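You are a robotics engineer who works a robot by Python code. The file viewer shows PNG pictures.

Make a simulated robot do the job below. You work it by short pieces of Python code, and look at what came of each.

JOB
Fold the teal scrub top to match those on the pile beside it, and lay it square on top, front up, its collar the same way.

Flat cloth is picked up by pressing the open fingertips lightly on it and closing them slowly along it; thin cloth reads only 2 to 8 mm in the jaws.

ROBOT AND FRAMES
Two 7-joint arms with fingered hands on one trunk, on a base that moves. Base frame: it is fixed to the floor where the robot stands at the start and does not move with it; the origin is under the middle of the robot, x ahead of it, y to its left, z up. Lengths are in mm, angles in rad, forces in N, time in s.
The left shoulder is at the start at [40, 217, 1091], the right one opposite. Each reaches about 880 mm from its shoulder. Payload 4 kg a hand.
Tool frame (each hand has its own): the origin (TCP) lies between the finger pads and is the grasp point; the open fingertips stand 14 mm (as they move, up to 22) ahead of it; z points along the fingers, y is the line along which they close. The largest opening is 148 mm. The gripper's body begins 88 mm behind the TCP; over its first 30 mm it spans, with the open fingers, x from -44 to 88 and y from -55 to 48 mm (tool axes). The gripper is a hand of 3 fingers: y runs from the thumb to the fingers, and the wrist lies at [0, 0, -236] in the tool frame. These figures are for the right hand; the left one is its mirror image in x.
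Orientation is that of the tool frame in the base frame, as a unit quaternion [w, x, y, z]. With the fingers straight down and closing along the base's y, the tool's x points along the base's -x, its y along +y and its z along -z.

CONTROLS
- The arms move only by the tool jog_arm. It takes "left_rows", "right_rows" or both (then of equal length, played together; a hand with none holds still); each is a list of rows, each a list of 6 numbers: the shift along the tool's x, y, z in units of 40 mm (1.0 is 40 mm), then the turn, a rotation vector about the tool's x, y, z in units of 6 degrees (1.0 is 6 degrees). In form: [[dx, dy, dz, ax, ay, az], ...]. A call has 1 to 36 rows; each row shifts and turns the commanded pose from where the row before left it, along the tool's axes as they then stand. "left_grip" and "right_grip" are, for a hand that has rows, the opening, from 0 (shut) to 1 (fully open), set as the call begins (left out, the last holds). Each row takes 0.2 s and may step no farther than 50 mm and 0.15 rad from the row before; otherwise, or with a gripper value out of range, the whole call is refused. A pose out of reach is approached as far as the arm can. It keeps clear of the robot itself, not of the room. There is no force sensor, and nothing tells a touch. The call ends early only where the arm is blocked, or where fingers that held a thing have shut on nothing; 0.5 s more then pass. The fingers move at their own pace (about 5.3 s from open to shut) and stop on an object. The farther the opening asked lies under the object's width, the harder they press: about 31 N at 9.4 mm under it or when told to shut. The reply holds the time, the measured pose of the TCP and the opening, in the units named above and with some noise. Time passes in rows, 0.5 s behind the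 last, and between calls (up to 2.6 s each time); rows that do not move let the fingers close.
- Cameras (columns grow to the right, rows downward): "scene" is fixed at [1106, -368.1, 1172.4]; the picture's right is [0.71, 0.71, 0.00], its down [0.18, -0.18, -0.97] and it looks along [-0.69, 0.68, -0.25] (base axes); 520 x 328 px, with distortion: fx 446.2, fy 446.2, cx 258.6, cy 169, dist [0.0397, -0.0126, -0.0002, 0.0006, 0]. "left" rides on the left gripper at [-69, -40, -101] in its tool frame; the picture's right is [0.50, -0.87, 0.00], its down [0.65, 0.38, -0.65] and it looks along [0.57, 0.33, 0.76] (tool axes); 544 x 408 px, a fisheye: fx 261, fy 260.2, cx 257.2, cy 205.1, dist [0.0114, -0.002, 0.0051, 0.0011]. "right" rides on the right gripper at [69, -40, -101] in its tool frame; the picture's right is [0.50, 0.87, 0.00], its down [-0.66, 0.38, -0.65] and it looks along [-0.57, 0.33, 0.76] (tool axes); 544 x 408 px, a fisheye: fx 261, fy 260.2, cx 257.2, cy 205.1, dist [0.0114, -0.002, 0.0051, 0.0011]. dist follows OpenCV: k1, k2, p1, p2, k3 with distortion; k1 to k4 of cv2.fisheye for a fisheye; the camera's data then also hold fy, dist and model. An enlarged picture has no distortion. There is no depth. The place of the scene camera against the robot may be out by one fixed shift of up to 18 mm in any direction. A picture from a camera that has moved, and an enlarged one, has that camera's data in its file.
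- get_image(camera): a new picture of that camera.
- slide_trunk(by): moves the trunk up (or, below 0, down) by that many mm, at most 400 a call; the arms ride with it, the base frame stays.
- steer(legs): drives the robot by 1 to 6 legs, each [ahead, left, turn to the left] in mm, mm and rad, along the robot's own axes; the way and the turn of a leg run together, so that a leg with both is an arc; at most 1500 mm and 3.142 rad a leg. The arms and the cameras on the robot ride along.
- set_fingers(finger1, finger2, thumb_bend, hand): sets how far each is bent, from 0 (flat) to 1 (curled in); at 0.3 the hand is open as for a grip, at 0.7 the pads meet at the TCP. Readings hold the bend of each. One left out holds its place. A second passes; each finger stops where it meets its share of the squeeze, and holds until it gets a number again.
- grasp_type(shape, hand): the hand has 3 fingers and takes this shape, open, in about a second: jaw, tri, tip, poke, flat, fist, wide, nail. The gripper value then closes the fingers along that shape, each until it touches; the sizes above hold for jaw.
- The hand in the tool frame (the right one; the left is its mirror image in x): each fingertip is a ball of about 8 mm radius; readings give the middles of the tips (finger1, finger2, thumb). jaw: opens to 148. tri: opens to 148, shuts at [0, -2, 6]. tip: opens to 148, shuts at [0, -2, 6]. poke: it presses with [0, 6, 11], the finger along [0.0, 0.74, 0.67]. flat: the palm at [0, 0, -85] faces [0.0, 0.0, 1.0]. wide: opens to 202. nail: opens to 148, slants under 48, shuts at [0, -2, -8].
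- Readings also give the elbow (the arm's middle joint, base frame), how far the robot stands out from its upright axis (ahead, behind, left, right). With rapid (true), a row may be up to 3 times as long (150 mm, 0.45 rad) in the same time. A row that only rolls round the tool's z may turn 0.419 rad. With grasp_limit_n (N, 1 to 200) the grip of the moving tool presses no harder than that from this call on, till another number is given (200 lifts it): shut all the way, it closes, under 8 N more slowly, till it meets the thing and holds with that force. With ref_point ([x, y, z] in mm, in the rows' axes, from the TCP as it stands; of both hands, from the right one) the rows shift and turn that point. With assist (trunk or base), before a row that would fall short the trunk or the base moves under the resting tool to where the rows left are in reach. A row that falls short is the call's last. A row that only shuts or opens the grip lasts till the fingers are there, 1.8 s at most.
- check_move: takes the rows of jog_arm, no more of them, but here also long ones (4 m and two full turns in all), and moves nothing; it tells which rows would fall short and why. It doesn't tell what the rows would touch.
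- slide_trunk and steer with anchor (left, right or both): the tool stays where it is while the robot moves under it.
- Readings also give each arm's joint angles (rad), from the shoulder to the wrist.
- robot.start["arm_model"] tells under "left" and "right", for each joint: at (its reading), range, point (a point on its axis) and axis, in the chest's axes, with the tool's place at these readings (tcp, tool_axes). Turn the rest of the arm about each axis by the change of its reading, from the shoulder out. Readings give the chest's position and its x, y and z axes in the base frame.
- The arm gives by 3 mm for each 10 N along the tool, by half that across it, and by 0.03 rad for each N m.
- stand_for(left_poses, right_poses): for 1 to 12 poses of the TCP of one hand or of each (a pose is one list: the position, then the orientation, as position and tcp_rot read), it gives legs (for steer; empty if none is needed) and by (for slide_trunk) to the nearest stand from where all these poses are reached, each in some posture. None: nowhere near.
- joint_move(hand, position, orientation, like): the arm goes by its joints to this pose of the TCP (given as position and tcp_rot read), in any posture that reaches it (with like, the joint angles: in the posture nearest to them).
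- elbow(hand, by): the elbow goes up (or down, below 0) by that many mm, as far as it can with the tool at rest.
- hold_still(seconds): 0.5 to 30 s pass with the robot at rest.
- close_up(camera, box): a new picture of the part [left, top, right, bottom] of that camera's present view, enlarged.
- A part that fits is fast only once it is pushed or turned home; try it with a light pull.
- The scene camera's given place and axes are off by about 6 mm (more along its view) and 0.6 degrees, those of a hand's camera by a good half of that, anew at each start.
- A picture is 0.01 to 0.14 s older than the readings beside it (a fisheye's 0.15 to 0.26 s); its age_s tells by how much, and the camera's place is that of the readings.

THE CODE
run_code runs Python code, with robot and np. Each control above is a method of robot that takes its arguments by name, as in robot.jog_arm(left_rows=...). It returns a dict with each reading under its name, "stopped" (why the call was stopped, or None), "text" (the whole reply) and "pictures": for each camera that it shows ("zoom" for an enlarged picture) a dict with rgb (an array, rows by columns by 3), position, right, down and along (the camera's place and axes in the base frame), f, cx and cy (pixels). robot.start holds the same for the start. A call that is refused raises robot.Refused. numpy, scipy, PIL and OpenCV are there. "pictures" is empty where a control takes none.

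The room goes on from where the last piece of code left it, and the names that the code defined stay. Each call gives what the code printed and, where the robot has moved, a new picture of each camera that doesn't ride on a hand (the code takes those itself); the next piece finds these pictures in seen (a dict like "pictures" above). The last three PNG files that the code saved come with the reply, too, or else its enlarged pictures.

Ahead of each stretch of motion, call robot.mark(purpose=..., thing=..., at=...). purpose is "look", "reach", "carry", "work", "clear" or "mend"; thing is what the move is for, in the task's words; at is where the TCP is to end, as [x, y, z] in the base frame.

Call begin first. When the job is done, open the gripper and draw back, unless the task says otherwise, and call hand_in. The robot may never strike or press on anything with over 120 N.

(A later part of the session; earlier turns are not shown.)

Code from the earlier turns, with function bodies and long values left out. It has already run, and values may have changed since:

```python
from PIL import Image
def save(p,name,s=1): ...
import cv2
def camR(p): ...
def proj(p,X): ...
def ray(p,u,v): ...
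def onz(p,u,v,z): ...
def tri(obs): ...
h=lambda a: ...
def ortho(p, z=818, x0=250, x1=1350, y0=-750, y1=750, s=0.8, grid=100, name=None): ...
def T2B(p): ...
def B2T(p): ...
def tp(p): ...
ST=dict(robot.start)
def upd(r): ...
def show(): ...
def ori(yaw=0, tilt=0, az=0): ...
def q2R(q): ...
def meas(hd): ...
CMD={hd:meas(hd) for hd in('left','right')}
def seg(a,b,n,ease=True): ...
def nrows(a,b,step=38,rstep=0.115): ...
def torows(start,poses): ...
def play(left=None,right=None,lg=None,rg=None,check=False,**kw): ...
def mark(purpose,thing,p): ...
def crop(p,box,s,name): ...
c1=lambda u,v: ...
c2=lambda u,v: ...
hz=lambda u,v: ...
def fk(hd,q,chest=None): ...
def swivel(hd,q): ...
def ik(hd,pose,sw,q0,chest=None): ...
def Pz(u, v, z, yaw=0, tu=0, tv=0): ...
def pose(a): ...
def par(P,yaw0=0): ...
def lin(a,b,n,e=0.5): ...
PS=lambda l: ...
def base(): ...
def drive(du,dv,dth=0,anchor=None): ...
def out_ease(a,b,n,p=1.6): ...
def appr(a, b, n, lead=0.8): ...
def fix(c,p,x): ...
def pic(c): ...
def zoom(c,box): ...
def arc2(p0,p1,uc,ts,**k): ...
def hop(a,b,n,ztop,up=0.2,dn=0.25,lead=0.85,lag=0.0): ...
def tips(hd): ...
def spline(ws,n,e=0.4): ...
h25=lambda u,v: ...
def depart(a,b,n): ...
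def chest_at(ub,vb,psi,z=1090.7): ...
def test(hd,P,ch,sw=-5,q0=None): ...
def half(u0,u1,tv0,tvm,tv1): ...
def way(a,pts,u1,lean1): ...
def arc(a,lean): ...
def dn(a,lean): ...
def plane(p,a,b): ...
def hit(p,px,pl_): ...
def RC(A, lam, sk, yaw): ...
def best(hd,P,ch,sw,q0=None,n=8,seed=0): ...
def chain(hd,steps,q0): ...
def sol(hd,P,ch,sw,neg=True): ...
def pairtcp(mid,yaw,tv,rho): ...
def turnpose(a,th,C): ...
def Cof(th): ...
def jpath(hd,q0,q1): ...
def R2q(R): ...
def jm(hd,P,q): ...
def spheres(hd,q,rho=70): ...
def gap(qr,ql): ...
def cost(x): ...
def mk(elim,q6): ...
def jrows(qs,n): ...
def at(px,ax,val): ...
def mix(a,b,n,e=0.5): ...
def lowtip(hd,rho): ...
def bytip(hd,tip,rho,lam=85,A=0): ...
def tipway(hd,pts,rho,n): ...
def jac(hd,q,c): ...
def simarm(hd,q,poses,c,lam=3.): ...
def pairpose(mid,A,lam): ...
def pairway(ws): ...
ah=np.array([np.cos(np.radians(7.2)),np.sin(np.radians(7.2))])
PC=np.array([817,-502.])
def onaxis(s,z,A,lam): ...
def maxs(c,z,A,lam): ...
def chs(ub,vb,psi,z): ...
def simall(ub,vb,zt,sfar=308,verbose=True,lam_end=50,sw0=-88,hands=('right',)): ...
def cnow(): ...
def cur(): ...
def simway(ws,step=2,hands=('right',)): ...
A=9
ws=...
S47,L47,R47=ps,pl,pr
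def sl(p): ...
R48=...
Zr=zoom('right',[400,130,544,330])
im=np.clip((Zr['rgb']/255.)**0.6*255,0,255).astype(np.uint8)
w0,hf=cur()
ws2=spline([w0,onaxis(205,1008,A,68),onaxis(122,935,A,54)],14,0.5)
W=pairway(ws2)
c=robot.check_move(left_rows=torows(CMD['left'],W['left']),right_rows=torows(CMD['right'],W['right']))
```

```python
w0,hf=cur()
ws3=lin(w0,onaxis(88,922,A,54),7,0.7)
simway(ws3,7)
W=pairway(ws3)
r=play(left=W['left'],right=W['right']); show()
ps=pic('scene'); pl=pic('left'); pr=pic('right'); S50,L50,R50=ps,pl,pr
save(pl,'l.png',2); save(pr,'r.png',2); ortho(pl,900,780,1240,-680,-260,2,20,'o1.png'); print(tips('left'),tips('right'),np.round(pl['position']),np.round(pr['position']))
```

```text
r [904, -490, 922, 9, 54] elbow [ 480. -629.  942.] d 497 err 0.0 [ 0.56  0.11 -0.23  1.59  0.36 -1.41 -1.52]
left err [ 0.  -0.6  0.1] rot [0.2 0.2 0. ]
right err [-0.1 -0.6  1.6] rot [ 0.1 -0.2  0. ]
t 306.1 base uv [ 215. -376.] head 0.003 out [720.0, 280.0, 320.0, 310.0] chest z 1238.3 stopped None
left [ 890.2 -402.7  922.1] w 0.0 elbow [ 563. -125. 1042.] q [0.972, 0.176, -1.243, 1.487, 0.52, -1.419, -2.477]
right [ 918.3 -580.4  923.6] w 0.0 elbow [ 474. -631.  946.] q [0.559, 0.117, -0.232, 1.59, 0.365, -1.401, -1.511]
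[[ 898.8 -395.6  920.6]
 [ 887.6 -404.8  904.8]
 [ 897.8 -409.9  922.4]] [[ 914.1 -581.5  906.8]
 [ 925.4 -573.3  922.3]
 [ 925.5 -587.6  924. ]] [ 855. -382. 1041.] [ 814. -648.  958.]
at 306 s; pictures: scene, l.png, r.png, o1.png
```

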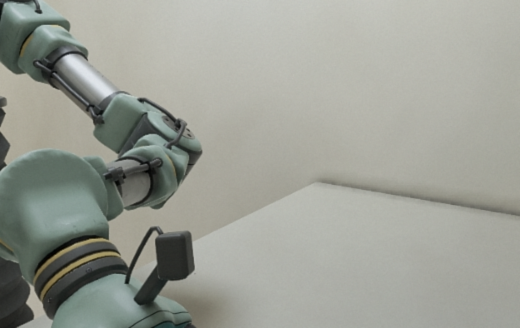

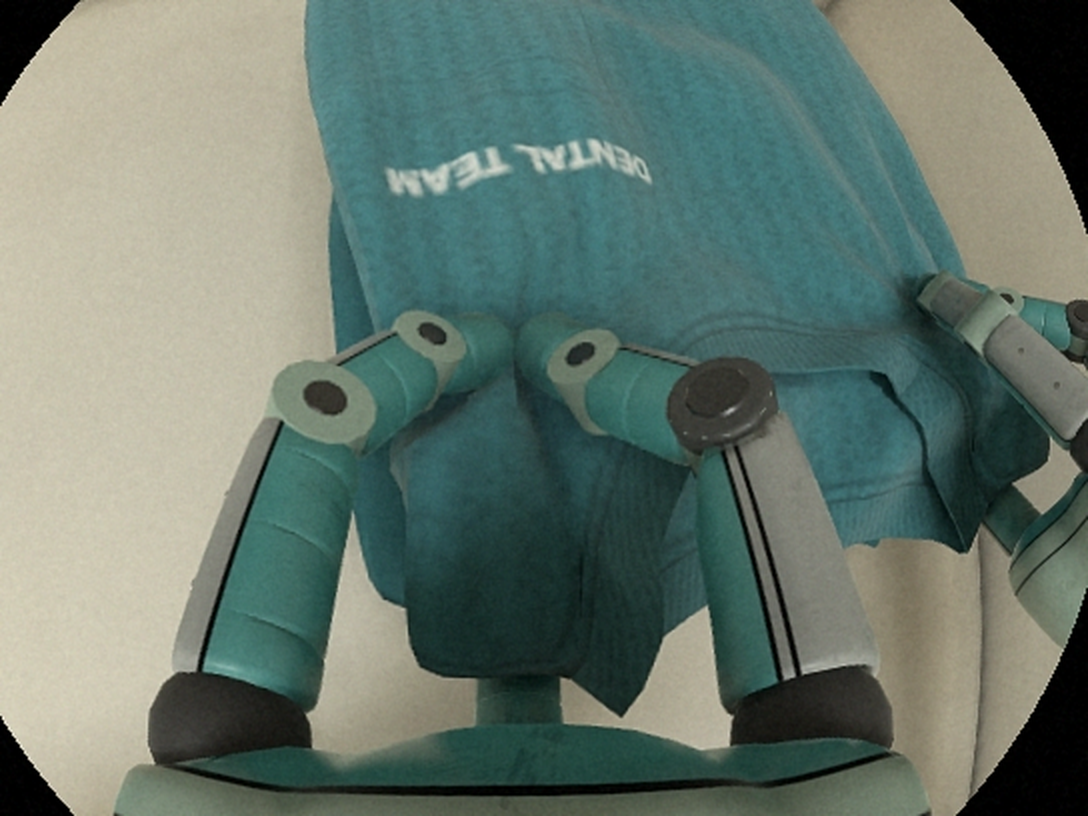

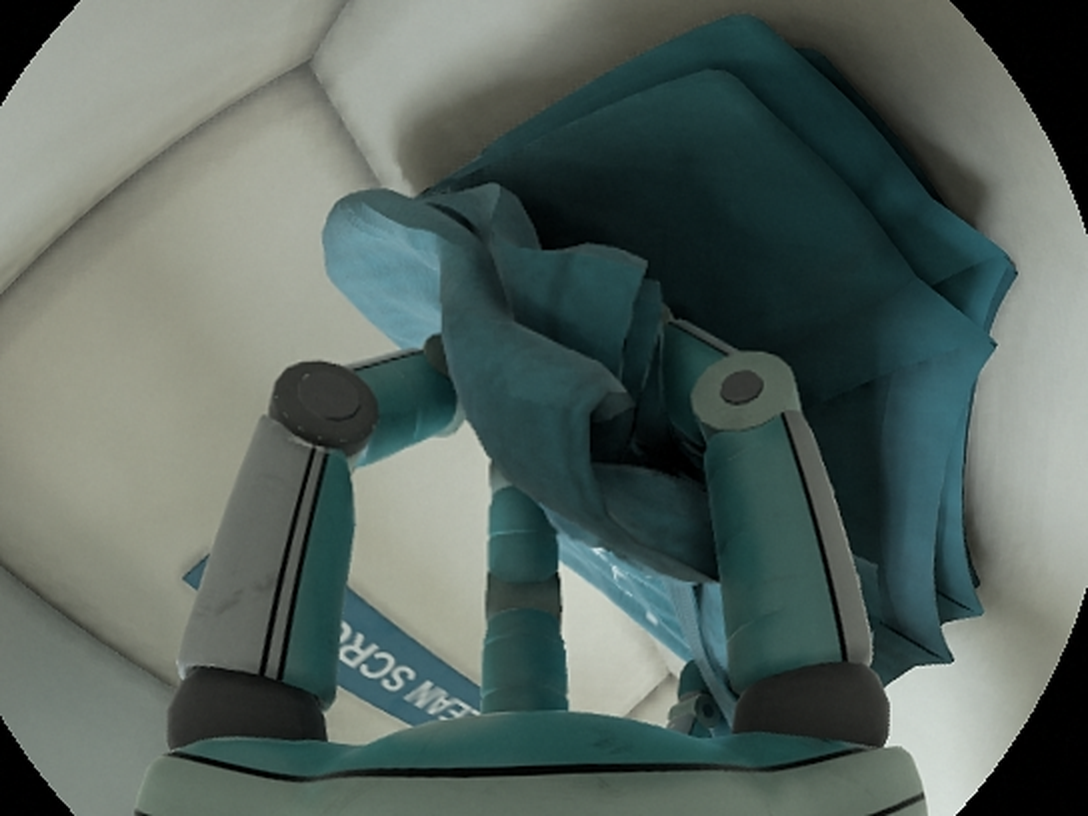

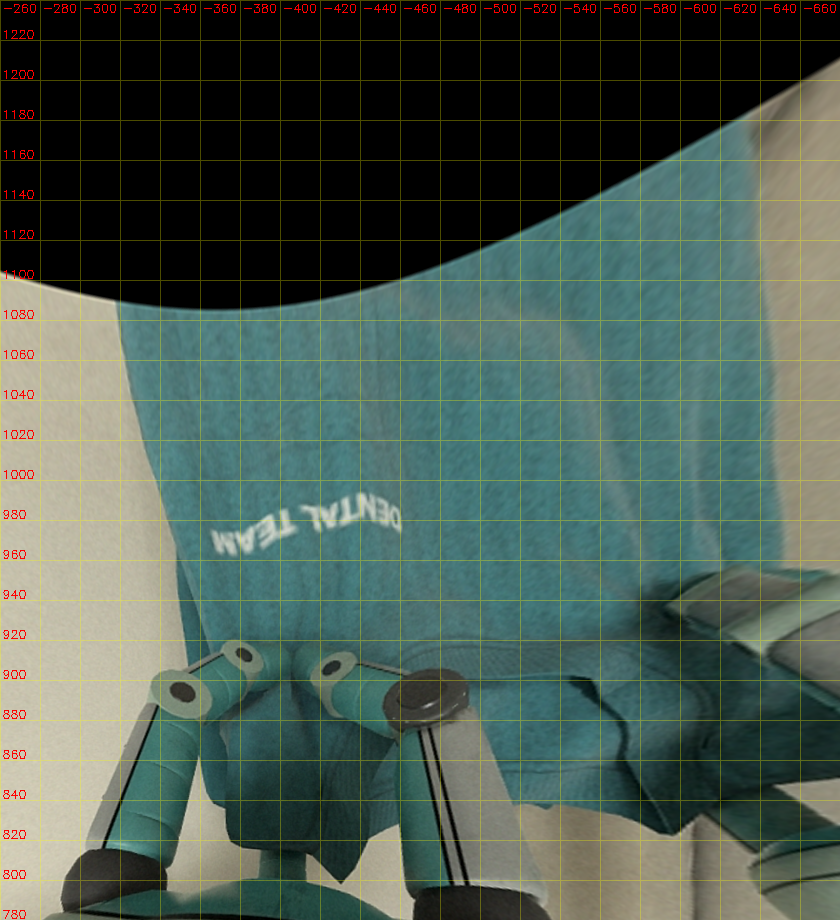

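```python
print('pile collar pts',onz(R50,*hz(997,343),862).round(),onz(R50,*hz(951,661),862).round())
w0,hf=cur()
w1=onaxis(88,929,A,54); w2=onaxis(8,945,A,54)
ws4=lin(w0,w1,8,0.3)+lin(w1,w2,10,0.5)
simway(ws4,6)
W=pairway(ws4)
c=robot.check_move(left_rows=torows(CMD['left'],W['left']),right_rows=torows(CMD['right'],W['right'])); print(c['text'][:40])
if c['text'].startswith('every row'):
    mark('clear','teal scrub top on the pile',w2[:3])
    r=play(left=W['left'],right=W['right'],lg=0.43,rg=0.43); show()
    ps=pic('scene'); pl=pic('left'); pr=pic('right'); S51,L51,R51=ps,pl,pr
    save(pl,'l.png',2); save(pr,'r.png',2); ortho(pl,895,760,1200,-680,-260,2,20,'o1.png'); print(tips('left'),tips('right'))
```

```text
pile collar pts [ 828. -576.  862.] [ 808. -432.  862.]
    r [904, -490, 927, 8, 54] elbow [ 481. -629.  944.] d 496 err 0.0 [ 0.56  0.11 -0.23  1.6   0.37 -1.43 -1.51]
    r [874, -494, 935, 9, 53] elbow [ 462. -631.  931.] d 465 err 0.0 [ 0.5   0.11 -0.2   1.74  0.41 -1.53 -1.5 ]
    r [824, -500, 945, 9, 54] elbow [ 431. -631.  912.] d 415 err 0.0 [ 0.4   0.11 -0.16  1.96  0.47 -1.68 -1.47]
every row is in reach
left fingertips at
left err [-0.3  0.   0.4] rot [0.2 0.2 0. ]
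right err [-0.3 -0.3  1.4] rot [ 0.1 -0.1 -0. ]
t 314.0 base uv [ 215. -376.] head 0.003 out [650.0, 280.0, 320.0, 310.0] chest z 1237.7 stopped None
left [ 810.6 -412.1  945.4] w 64.5 elbow [ 540. -121. 1010.] q [0.862, 0.187, -1.189, 1.817, 0.583, -1.789, -2.347]
right [ 838.7 -590.2  946.4] w 65.2 elbow [ 426. -630.  916.] q [0.401, 0.112, -0.162, 1.958, 0.469, -1.677, -1.473]
[[ 828.8 -376.3  953.2]
 [ 792.2 -416.9  910.4]
 [ 825.3 -445.5  962.9]] [[ 820.2 -594.1  910.7]
 [ 855.3 -554.3  955.5]
 [ 856.  -623.7  962.8]]
at 314 s; pictures: scene, l.png, r.png, o1.png
```

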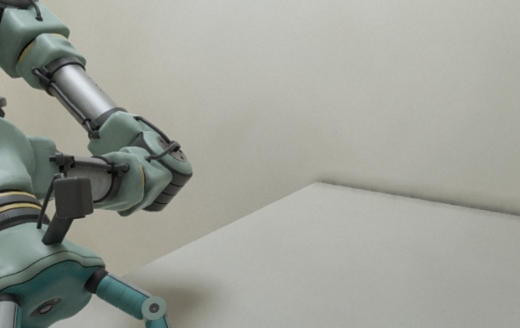

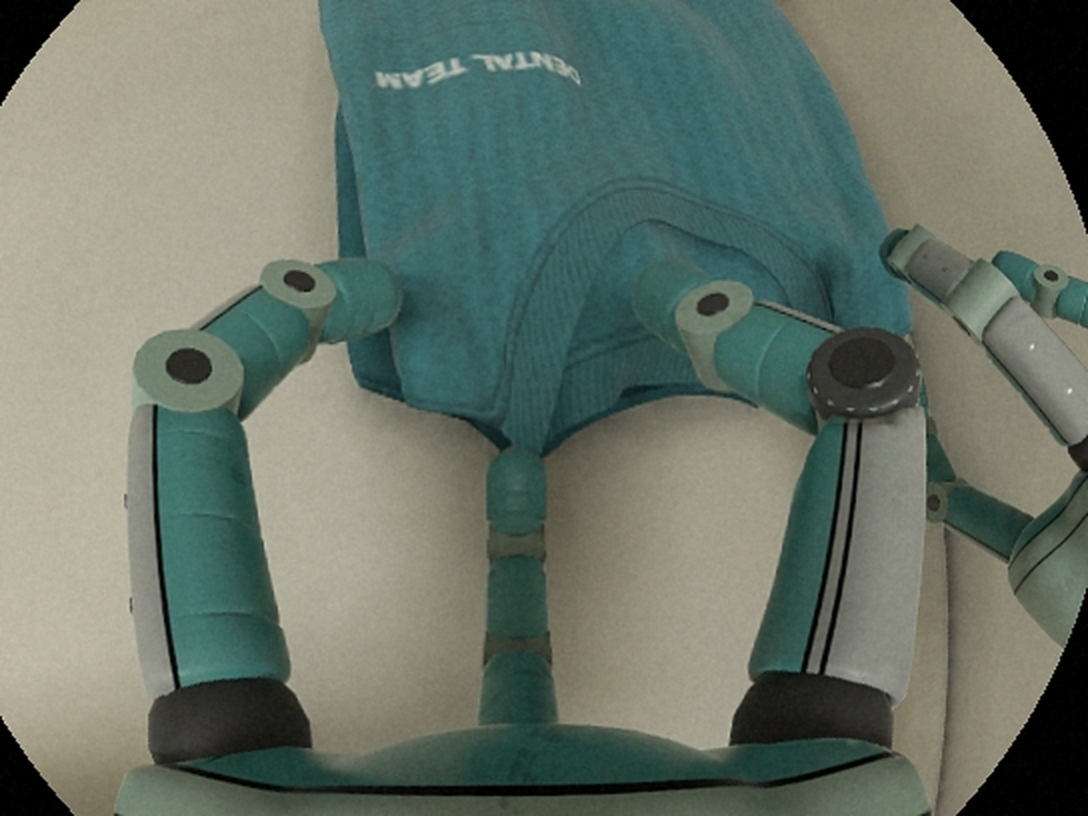

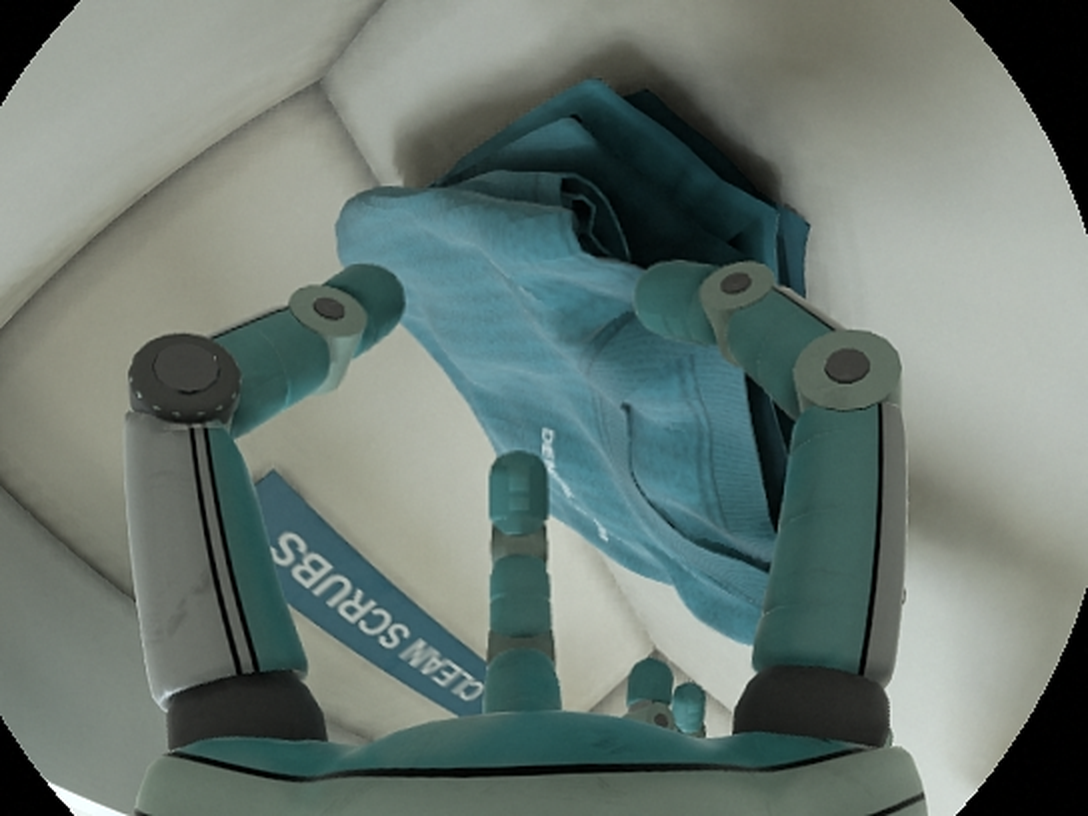

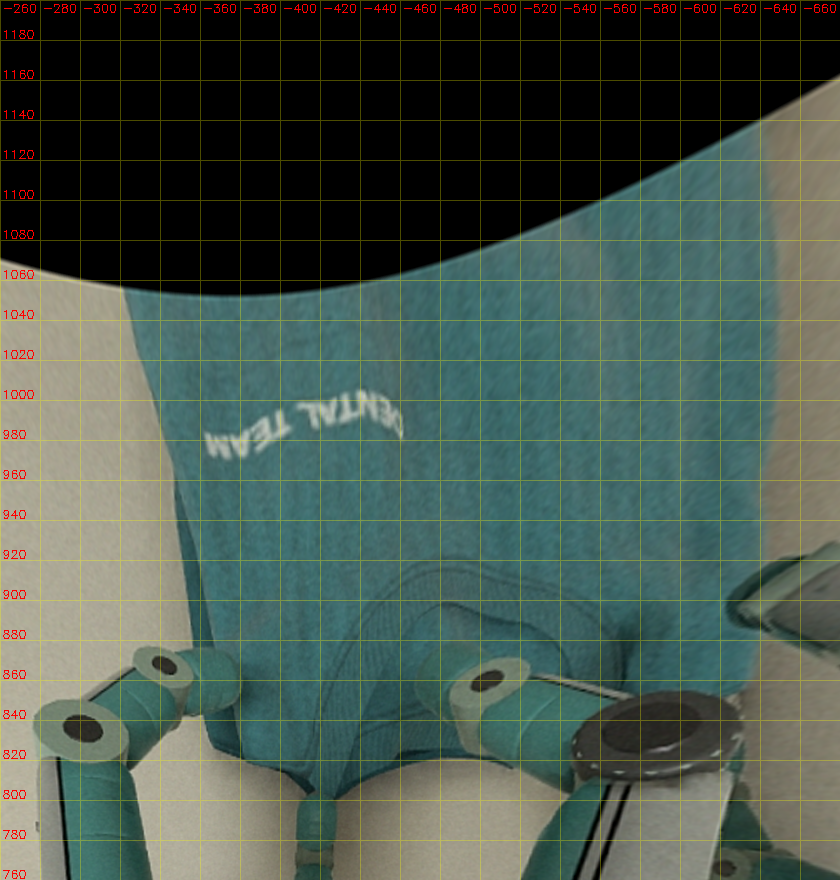

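```python
w0,hf=cur()
w1=onaxis(-8,975,A,55); w2=onaxis(0,1150,6,58); w2[1]+=25
ws5=spline([w0,w1,w2],11,0.6)
simway(ws5,3,('right','left'))
W=pairway(ws5)
c=robot.check_move(left_rows=torows(CMD['left'],W['left']),right_rows=torows(CMD['right'],W['right'])); print(c['text'][:200])
if c['text'].startswith('every row'):
    mark('clear','teal scrub top on the pile',w2[:3])
    r=play(left=W['left'],right=W['right'],lg=0.9,rg=0.9); show()
    ps=pic('scene'); pl=pic('left'); pr=pic('right'); S52,L52,R52=ps,pl,pr
    save(pl,'l.png',2); save(pr,'r.png',2); ortho(pl,900,760,1240,-680,-260,2,20,'o1.png')
```

```text
r [805, -503, 985, 8, 55] elbow [ 437. -620.  914.] d 382 err 0.0 [ 0.42  0.08 -0.12  2.09  0.55 -1.86 -1.45]
    r [798, -496, 1054, 8, 56] elbow [ 476. -583.  939.] d 357 err 0.0 [ 0.54 -0.03 -0.06  2.19  0.64 -2.16 -1.4 ]
    r [810, -483, 1122, 6, 57] elbow [ 524. -540.  985.] d 362 err 0.0 [ 0.73 -0.15 -0.02  2.17  0.66 -2.38 -1.35]
    l [805, -503, 985, 8, 55] elbow [ 545. -131. 1007.] d 419 err 0.0 [ 0.86  0.16 -1.13  1.94  0.67 -1.98 -2.31]
    l [798, -496, 1054, 8, 56] elbow [ 559. -143. 1024.] d 394 err 0.0 [ 0.91  0.12 -1.    2.04  0.84 -2.2  -2.31]
    l [810, -483, 1122, 6, 57] elbow [ 581. -147. 1059.] d 392 err 0.0 [ 1.01  0.1  -0.87  2.05  1.03 -2.32 -2.34]
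every row is in reach
left fingertips at the last pose, as now bent (base frame): [[876.0, -203.0, 1159.0], [848.0, -246.0, 1113.0], [880.0, -272.0, 1168.0]]
right fingertips at the last pose, as now 
left err [ 0.4 -0.5  0.4] rot [-0.1 -0.1 -0.2]
right err [-0.6 -0.   0.6] rot [-0.2  0.3  0.3]
t 316.9 base uv [ 215. -376.] head 0.003 out [650.0, 280.0, 310.0, 280.0] chest z 1237.3 stopped None
left [ 808.  -388.  1150.4] w 132.2 elbow [ 587. -146. 1080.] q [1.068, 0.103, -0.822, 2.039, 1.098, -2.346, -2.356]
right [ 825.8 -566.5 1150.6] w 134.2 elbow [ 536. -524. 1012.] q [0.806, -0.195, -0.003, 2.143, 0.66, -2.456, -1.342]
at 317 s; pictures: scene, l.png, r.png, o1.png
```

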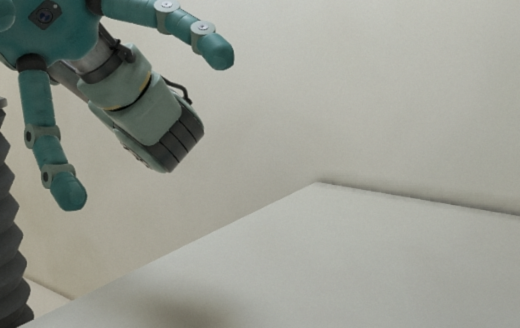

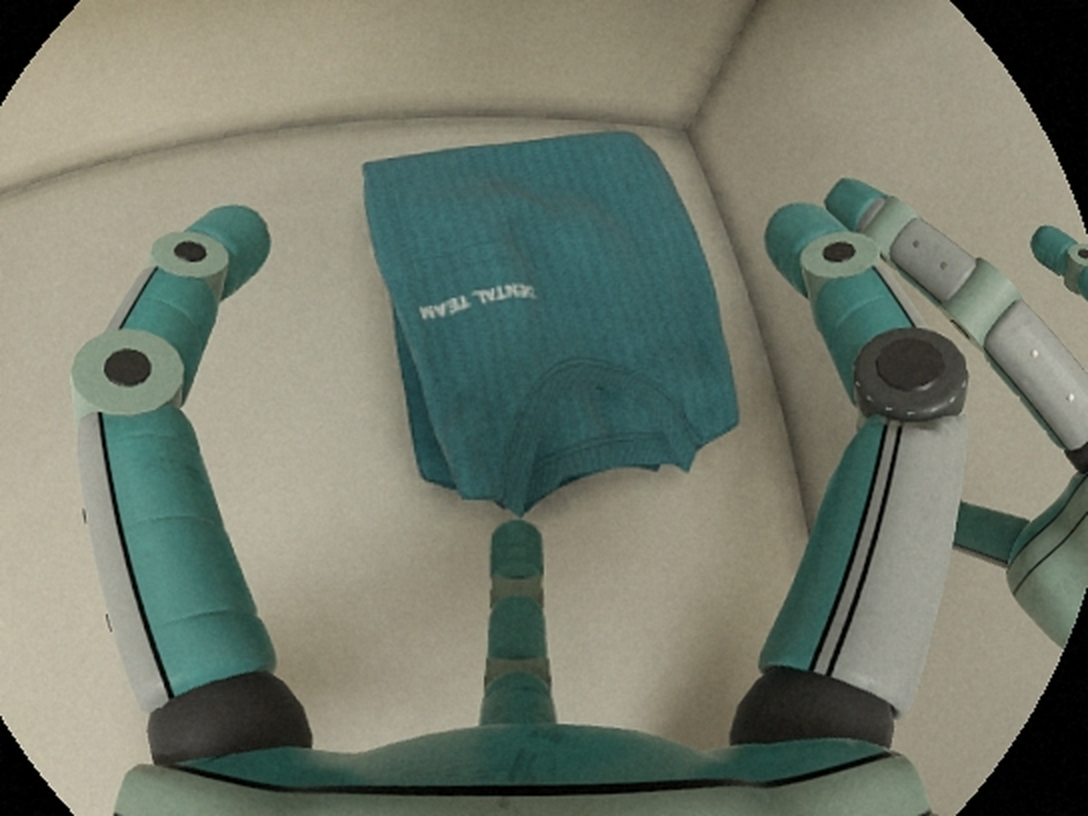

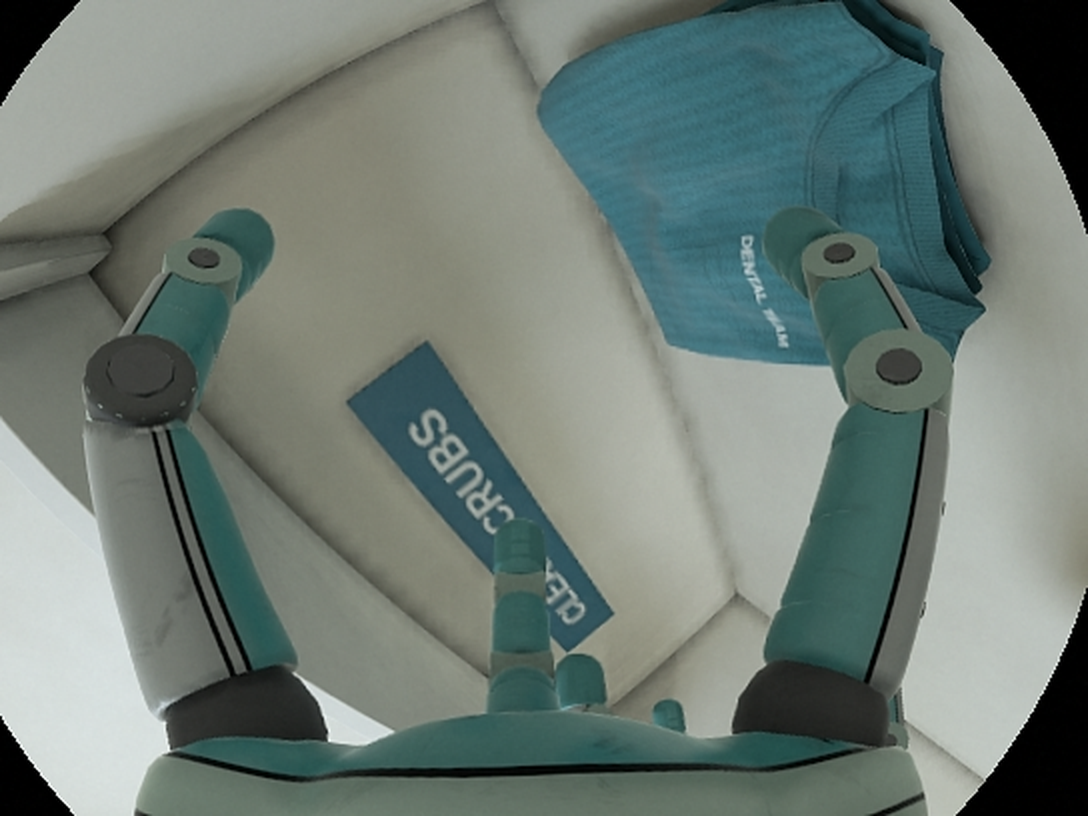

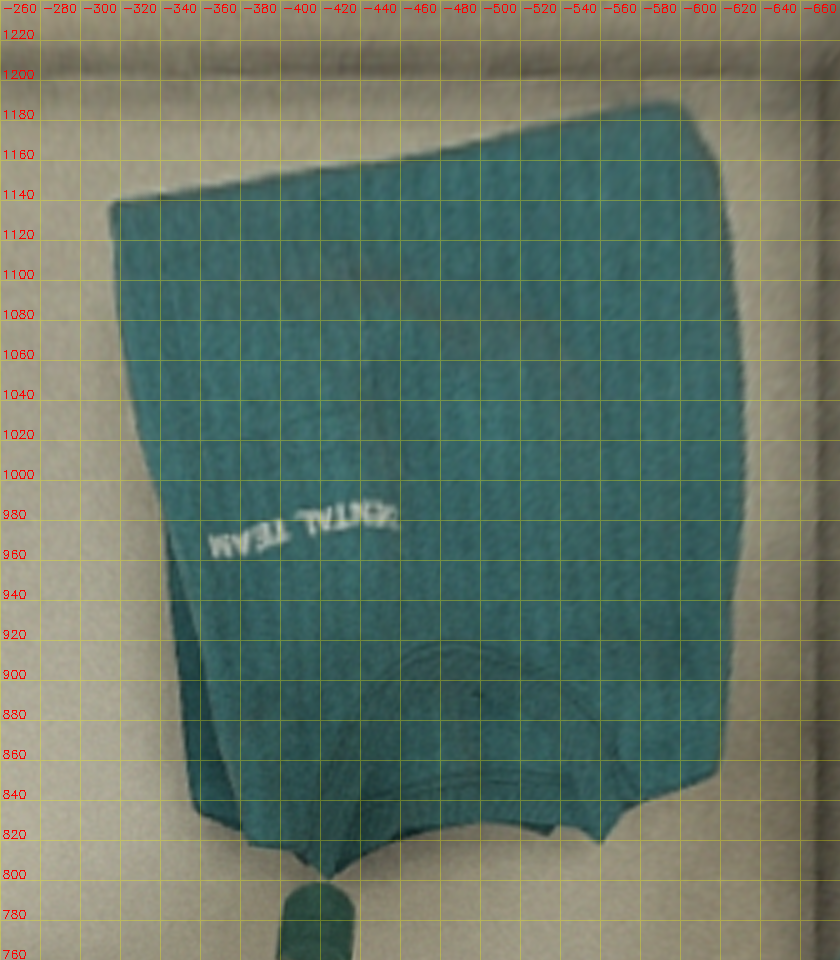

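```python
ZL=zoom('left',[165,50,385,270]); ZR=zoom('right',[255,0,505,200])
def gam(p,name,g=0.7,s=2):
    im=np.clip((p['rgb']/255.)**g*255,0,255).astype(np.uint8); Image.fromarray(im).resize((im.shape[1]*s,im.shape[0]*s),Image.LANCZOS).save(name)
gam(ZL,'z1.png'); gam(ZR,'z2.png',0.85)
for nm,obs in (('far L',[(L52,363,163),(R52,668,345)]),('L collar',[(L52,519,517),(R52,986,309)]),('R collar',[(L52,689,472),(R52,935,70)]),('R shoulder',[(L52,738,423),(R52,843,2)]),
               ('M',[(L52,424,312),(R52,784,345)]),('D',[(L52,535,293),(R52,747,238)]),('far R',[(L52,630,132),(R52,538,112)])):
    X,e=tri([(p,*hz(a,b)) for p,a,b in obs]); print(nm,X.round(),sl(X),e)
for nm,p in(('pile far L',(1150,-325,875)),('far R',(1186,-592,875)),('sh L',(835,-362,875)),('sh R',(873,-632,875)),('col L',(808,-431,862)),('col R',(827,-573,862))): print(nm,sl(p))
```

```text
far L [1131. -316.  906.] [334. 145. 906.] [array([-0.1,  0.4]), array([-0.4, -0. ])]
L collar [ 801. -427.  878.] [ -7.  77. 878.] [array([-0.1,  1. ]), array([-1. , -0.4])]
R collar [ 820. -572.  881.] [ -6. -70. 881.] [array([-0.1,  0.6]), array([-0.9, -0.2])]
R shoulder [ 852. -615.  904.] [  20. -116.  904.] [array([-0.1,  0.4]), array([-0.7, -0.1])]
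M [ 961. -368.  908.] [160. 115. 908.] [array([-0.2,  0.8]), array([-0.8, -0.2])]
D [ 979. -460.  900.] [166.  22. 900.] [array([-0.1,  0.3]), array([-0.3, -0. ])]
far R [1184. -594.  903.] [ 352. -138.  903.] [array([-0.1,  0.2]), array([-0.3,  0. ])]
pile far L [353. 134. 875.]
far R [ 355. -136.  875.]
sh L [ 35. 137. 875.]
sh R [  39. -136.  875.]
col L [ -0.  72. 862.]
col R [  1. -72. 862.]
at 317 s; pictures: z1.png, z2.png
```

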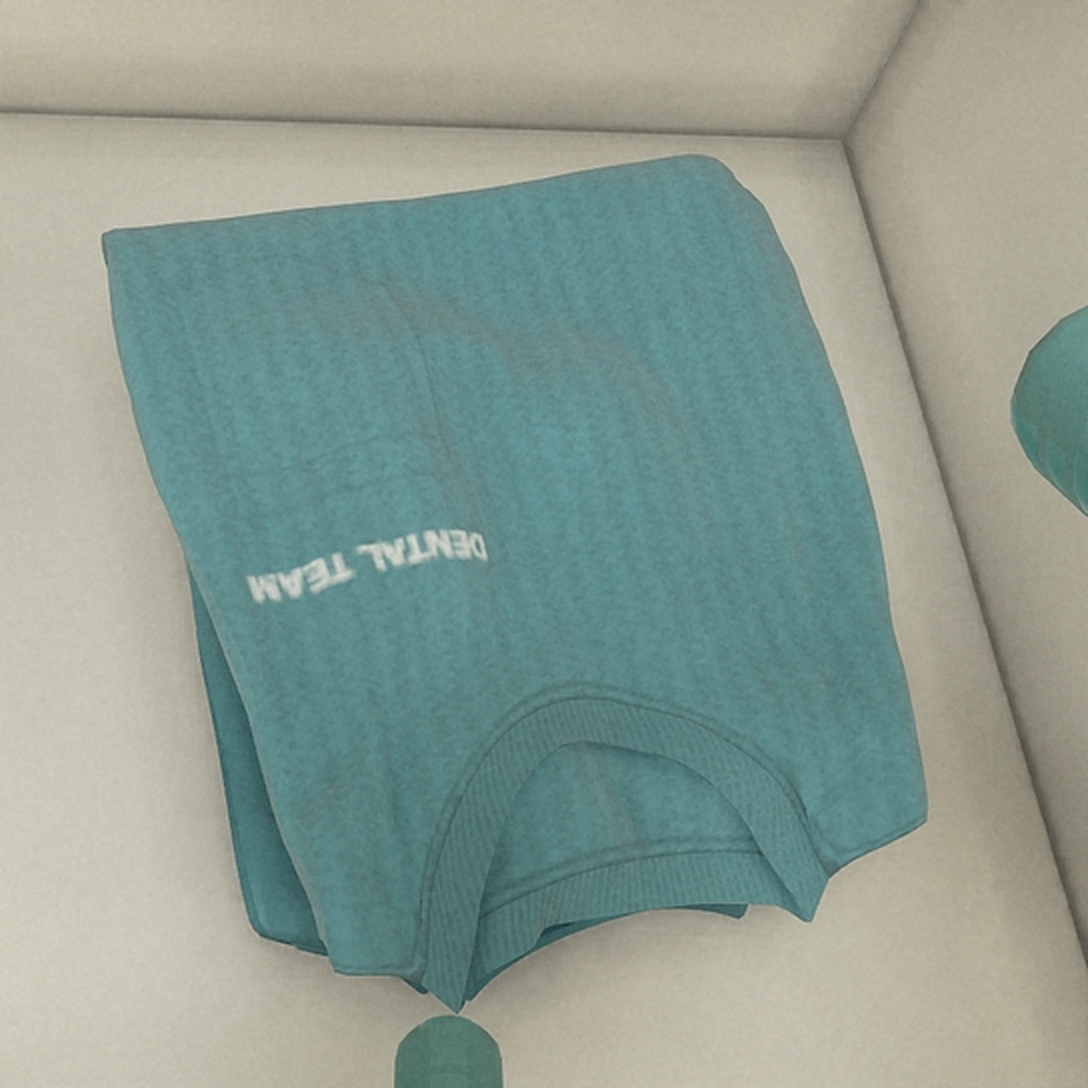

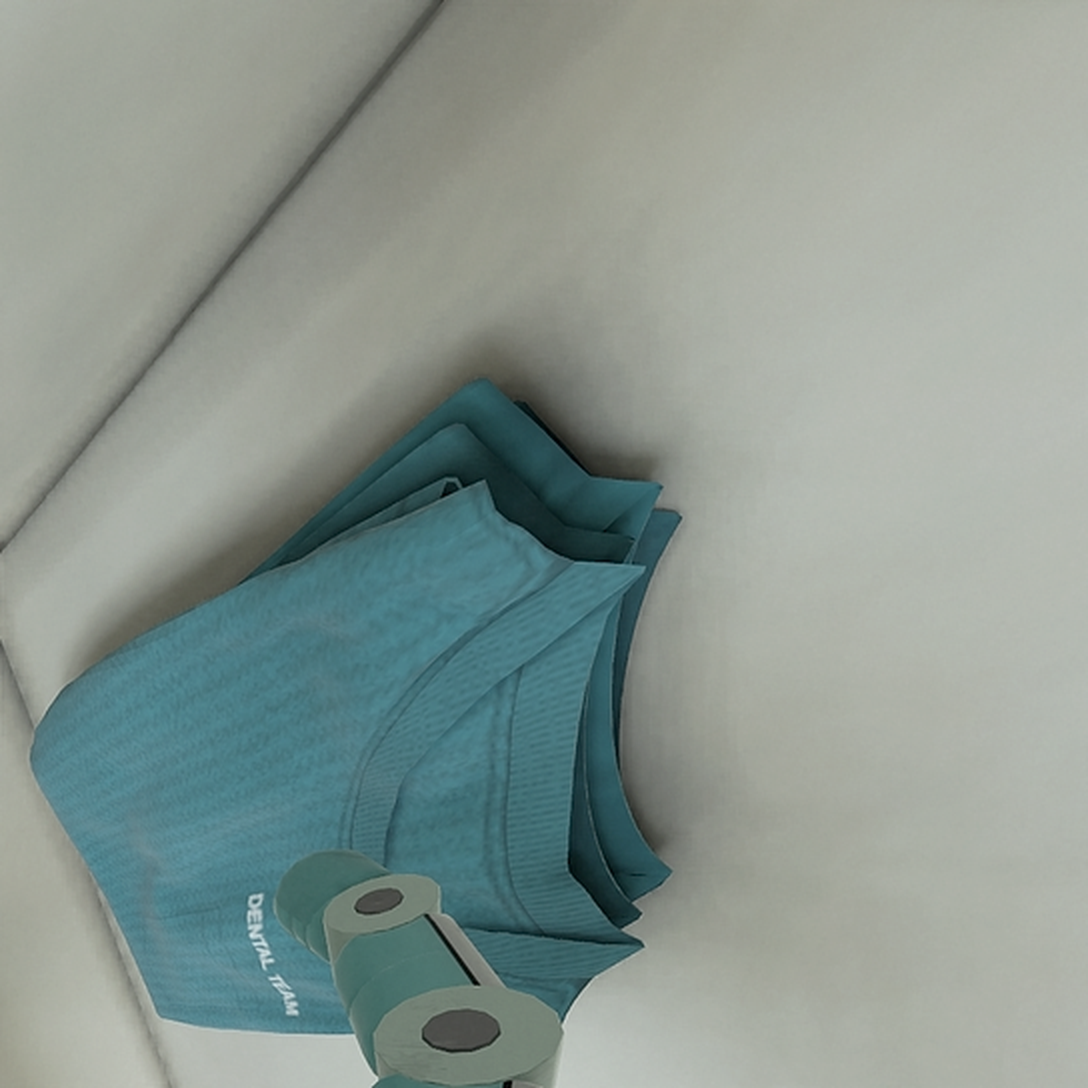

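```python
lh=np.array([-ah[1],ah[0]])
def samp(p,X):
    uv=proj(p,X).astype(np.float32); g=cv2.cvtColor(p['rgb'],cv2.COLOR_RGB2GRAY).astype(np.float32)
    return cv2.remap(g,uv[...,0],uv[...,1],cv2.INTER_CUBIC)
def ncc(a,b):
    a=cv2.GaussianBlur(a,(0,0),1)-cv2.GaussianBlur(a,(0,0),6); b=cv2.GaussianBlur(b,(0,0),1)-cv2.GaussianBlur(b,(0,0),6)
    return float((a*b).sum()/np.sqrt((a*a).sum()*(b*b).sum()+1e-9))
g=np.arange(-22,22.1,1.0)
for s in(310,260,200,140,80):
    row=[]
    for l in(110,55,0,-55,-105):
        c=PC+s*ah+l*lh; best_=(-1,0)
        for z in np.arange(880,935,1.):
            X=np.stack([c[0]+g[:,None]+0*g[None],c[1]+g[None]+0*g[:,None],np.full((len(g),len(g)),z)],-1)
            best_=max(best_,(ncc(samp(ZL,X),samp(ZR,X)),z))
        row.append(f'{best_[1]-875:.0f}({best_[0]:.1f})')
    print(s,row)
print('pile left shoulder now',onz(ZL,*hz(257,932),872).round(),'was (835,-362)')
im=ortho(ZL,902,760,1240,-680,-260,2,0)
pts=np.array([(808,-431),(835,-362),(1150,-325),(1186,-592),(873,-632),(827,-573)])
cv2.polylines(im,[np.array([[(-260-v)*2,(1240-u)*2] for u,v in pts],np.int32)],True,(255,255,0),1); Image.fromarray(im).save('o1.png')
```

```text
310 ['30(0.4)', '25(0.4)', '17(0.5)', '5(0.3)', '41(0.4)']
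260 ['34(0.6)', '21(0.5)', '47(0.4)', '39(0.1)', '38(0.4)']
200 ['31(0.5)', '36(0.6)', '21(0.3)', '19(0.5)', '35(0.5)']
140 ['30(0.5)', '35(0.8)', '16(0.3)', '12(0.4)', '30(0.5)']
80 ['5(0.2)', '34(0.1)', '13(0.5)', '31(0.4)', '59(0.3)']
pile left shoulder now [ 839. -359.  872.] was (835,-362)
at 317 s; pictures: o1.png
```

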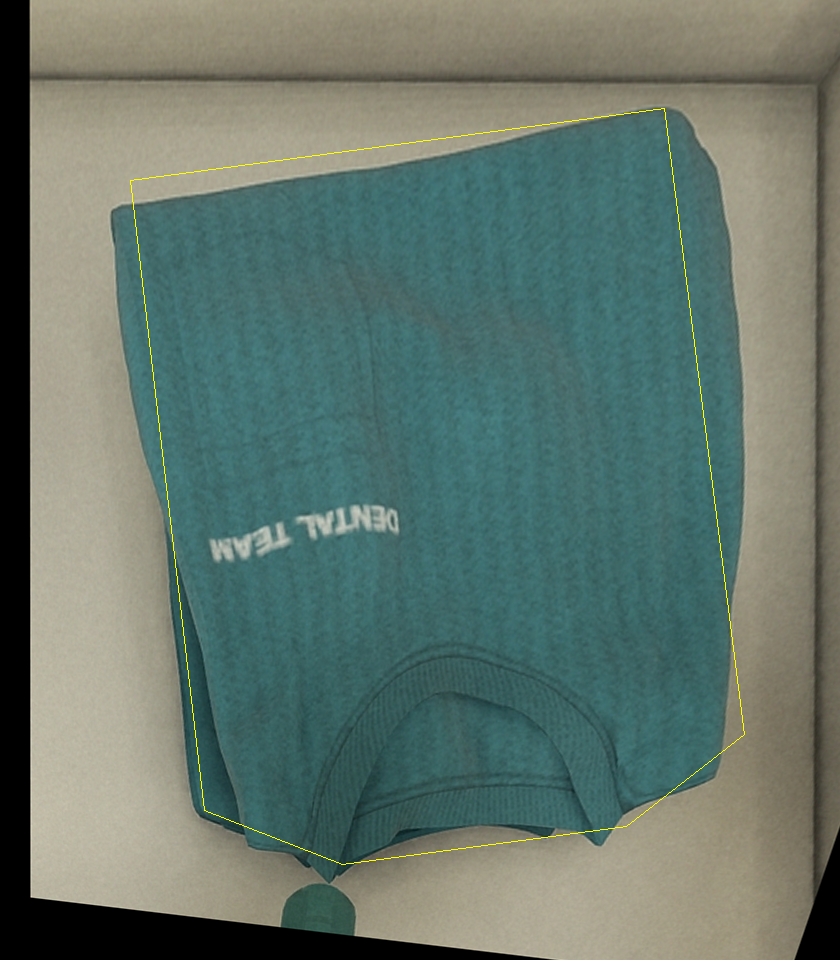

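```python
mark('clear','teal scrub top on the pile',[665,-470,1150])
r=drive(-150,0,0); show()
ZL2=zoom('left',[170,30,370,200]); gam(ZL2,'z1.png'); save(pic('right'),'r.png',2)
```

```text
t 319.1 base uv [  71. -384.] head 0.003 out [650.0, 280.0, 310.0, 280.0] chest z 1237.3 stopped None
left [ 661.7 -387.4 1149.7] w 132.2 elbow [ 439. -146. 1079.] q [1.066, 0.103, -0.822, 2.04, 1.098, -2.349, -2.353]
right [ 680.1 -566.4 1150.3] w 134.2 elbow [ 389. -524. 1012.] q [0.806, -0.194, -0.003, 2.143, 0.66, -2.456, -1.342]
at 319 s; pictures: scene, z1.png, r.png
```

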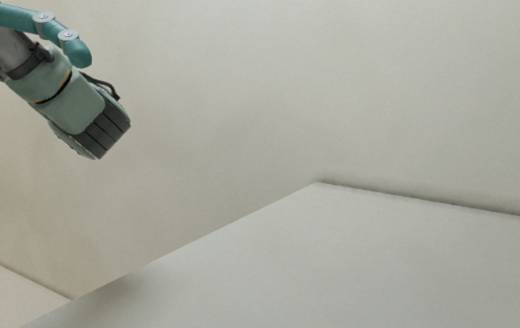

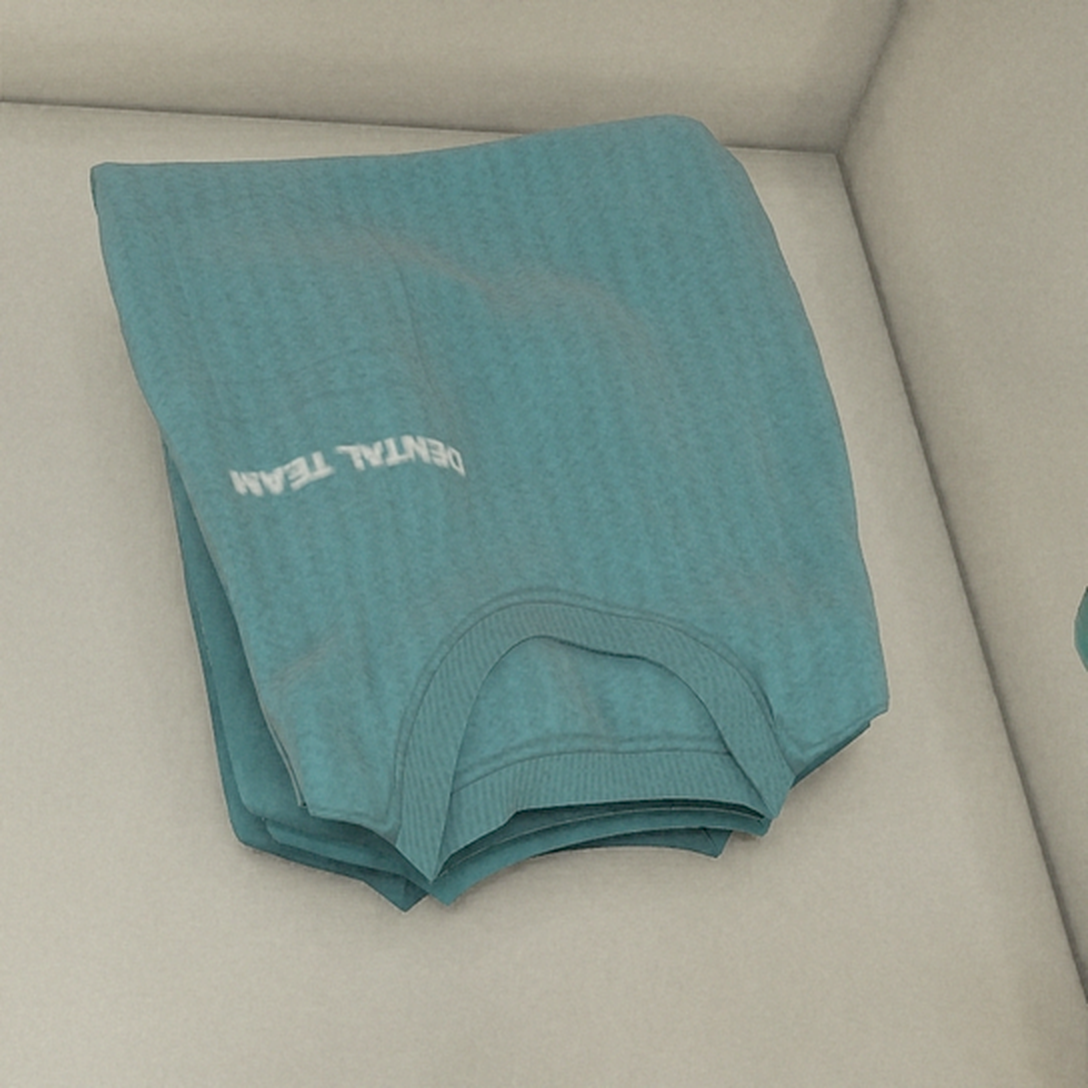

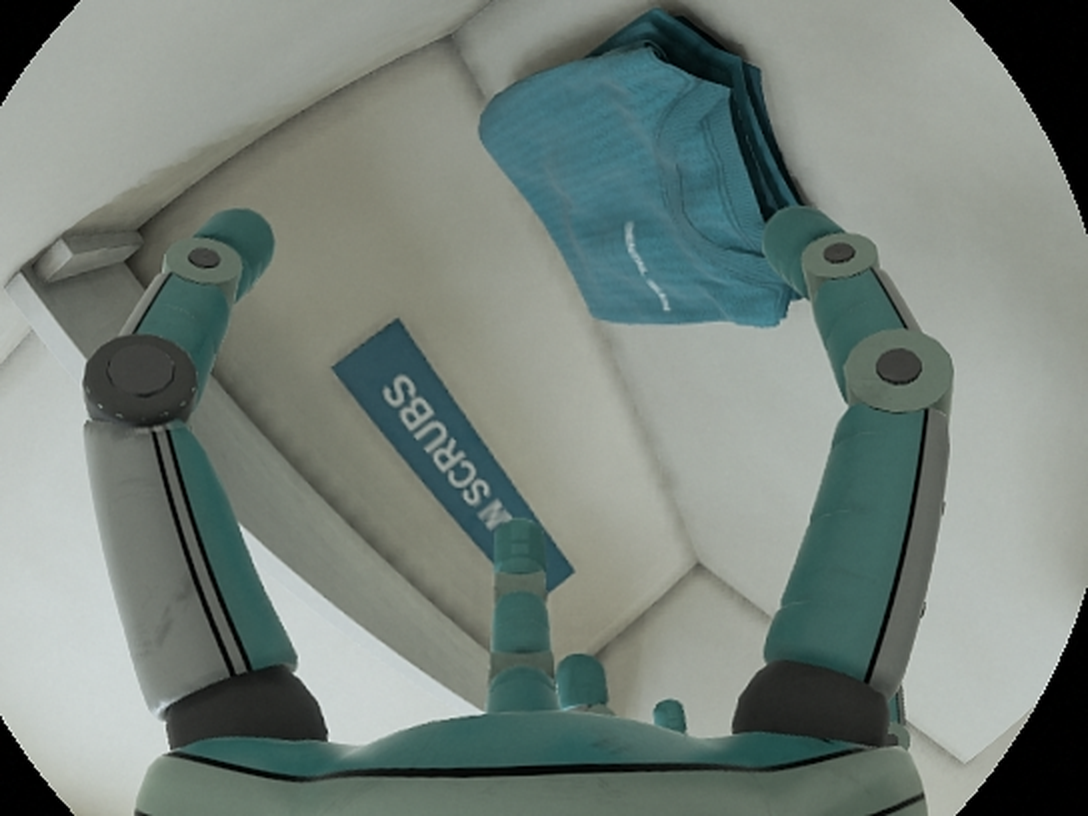

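Request:
hand_in()

```text
Handed in.
```

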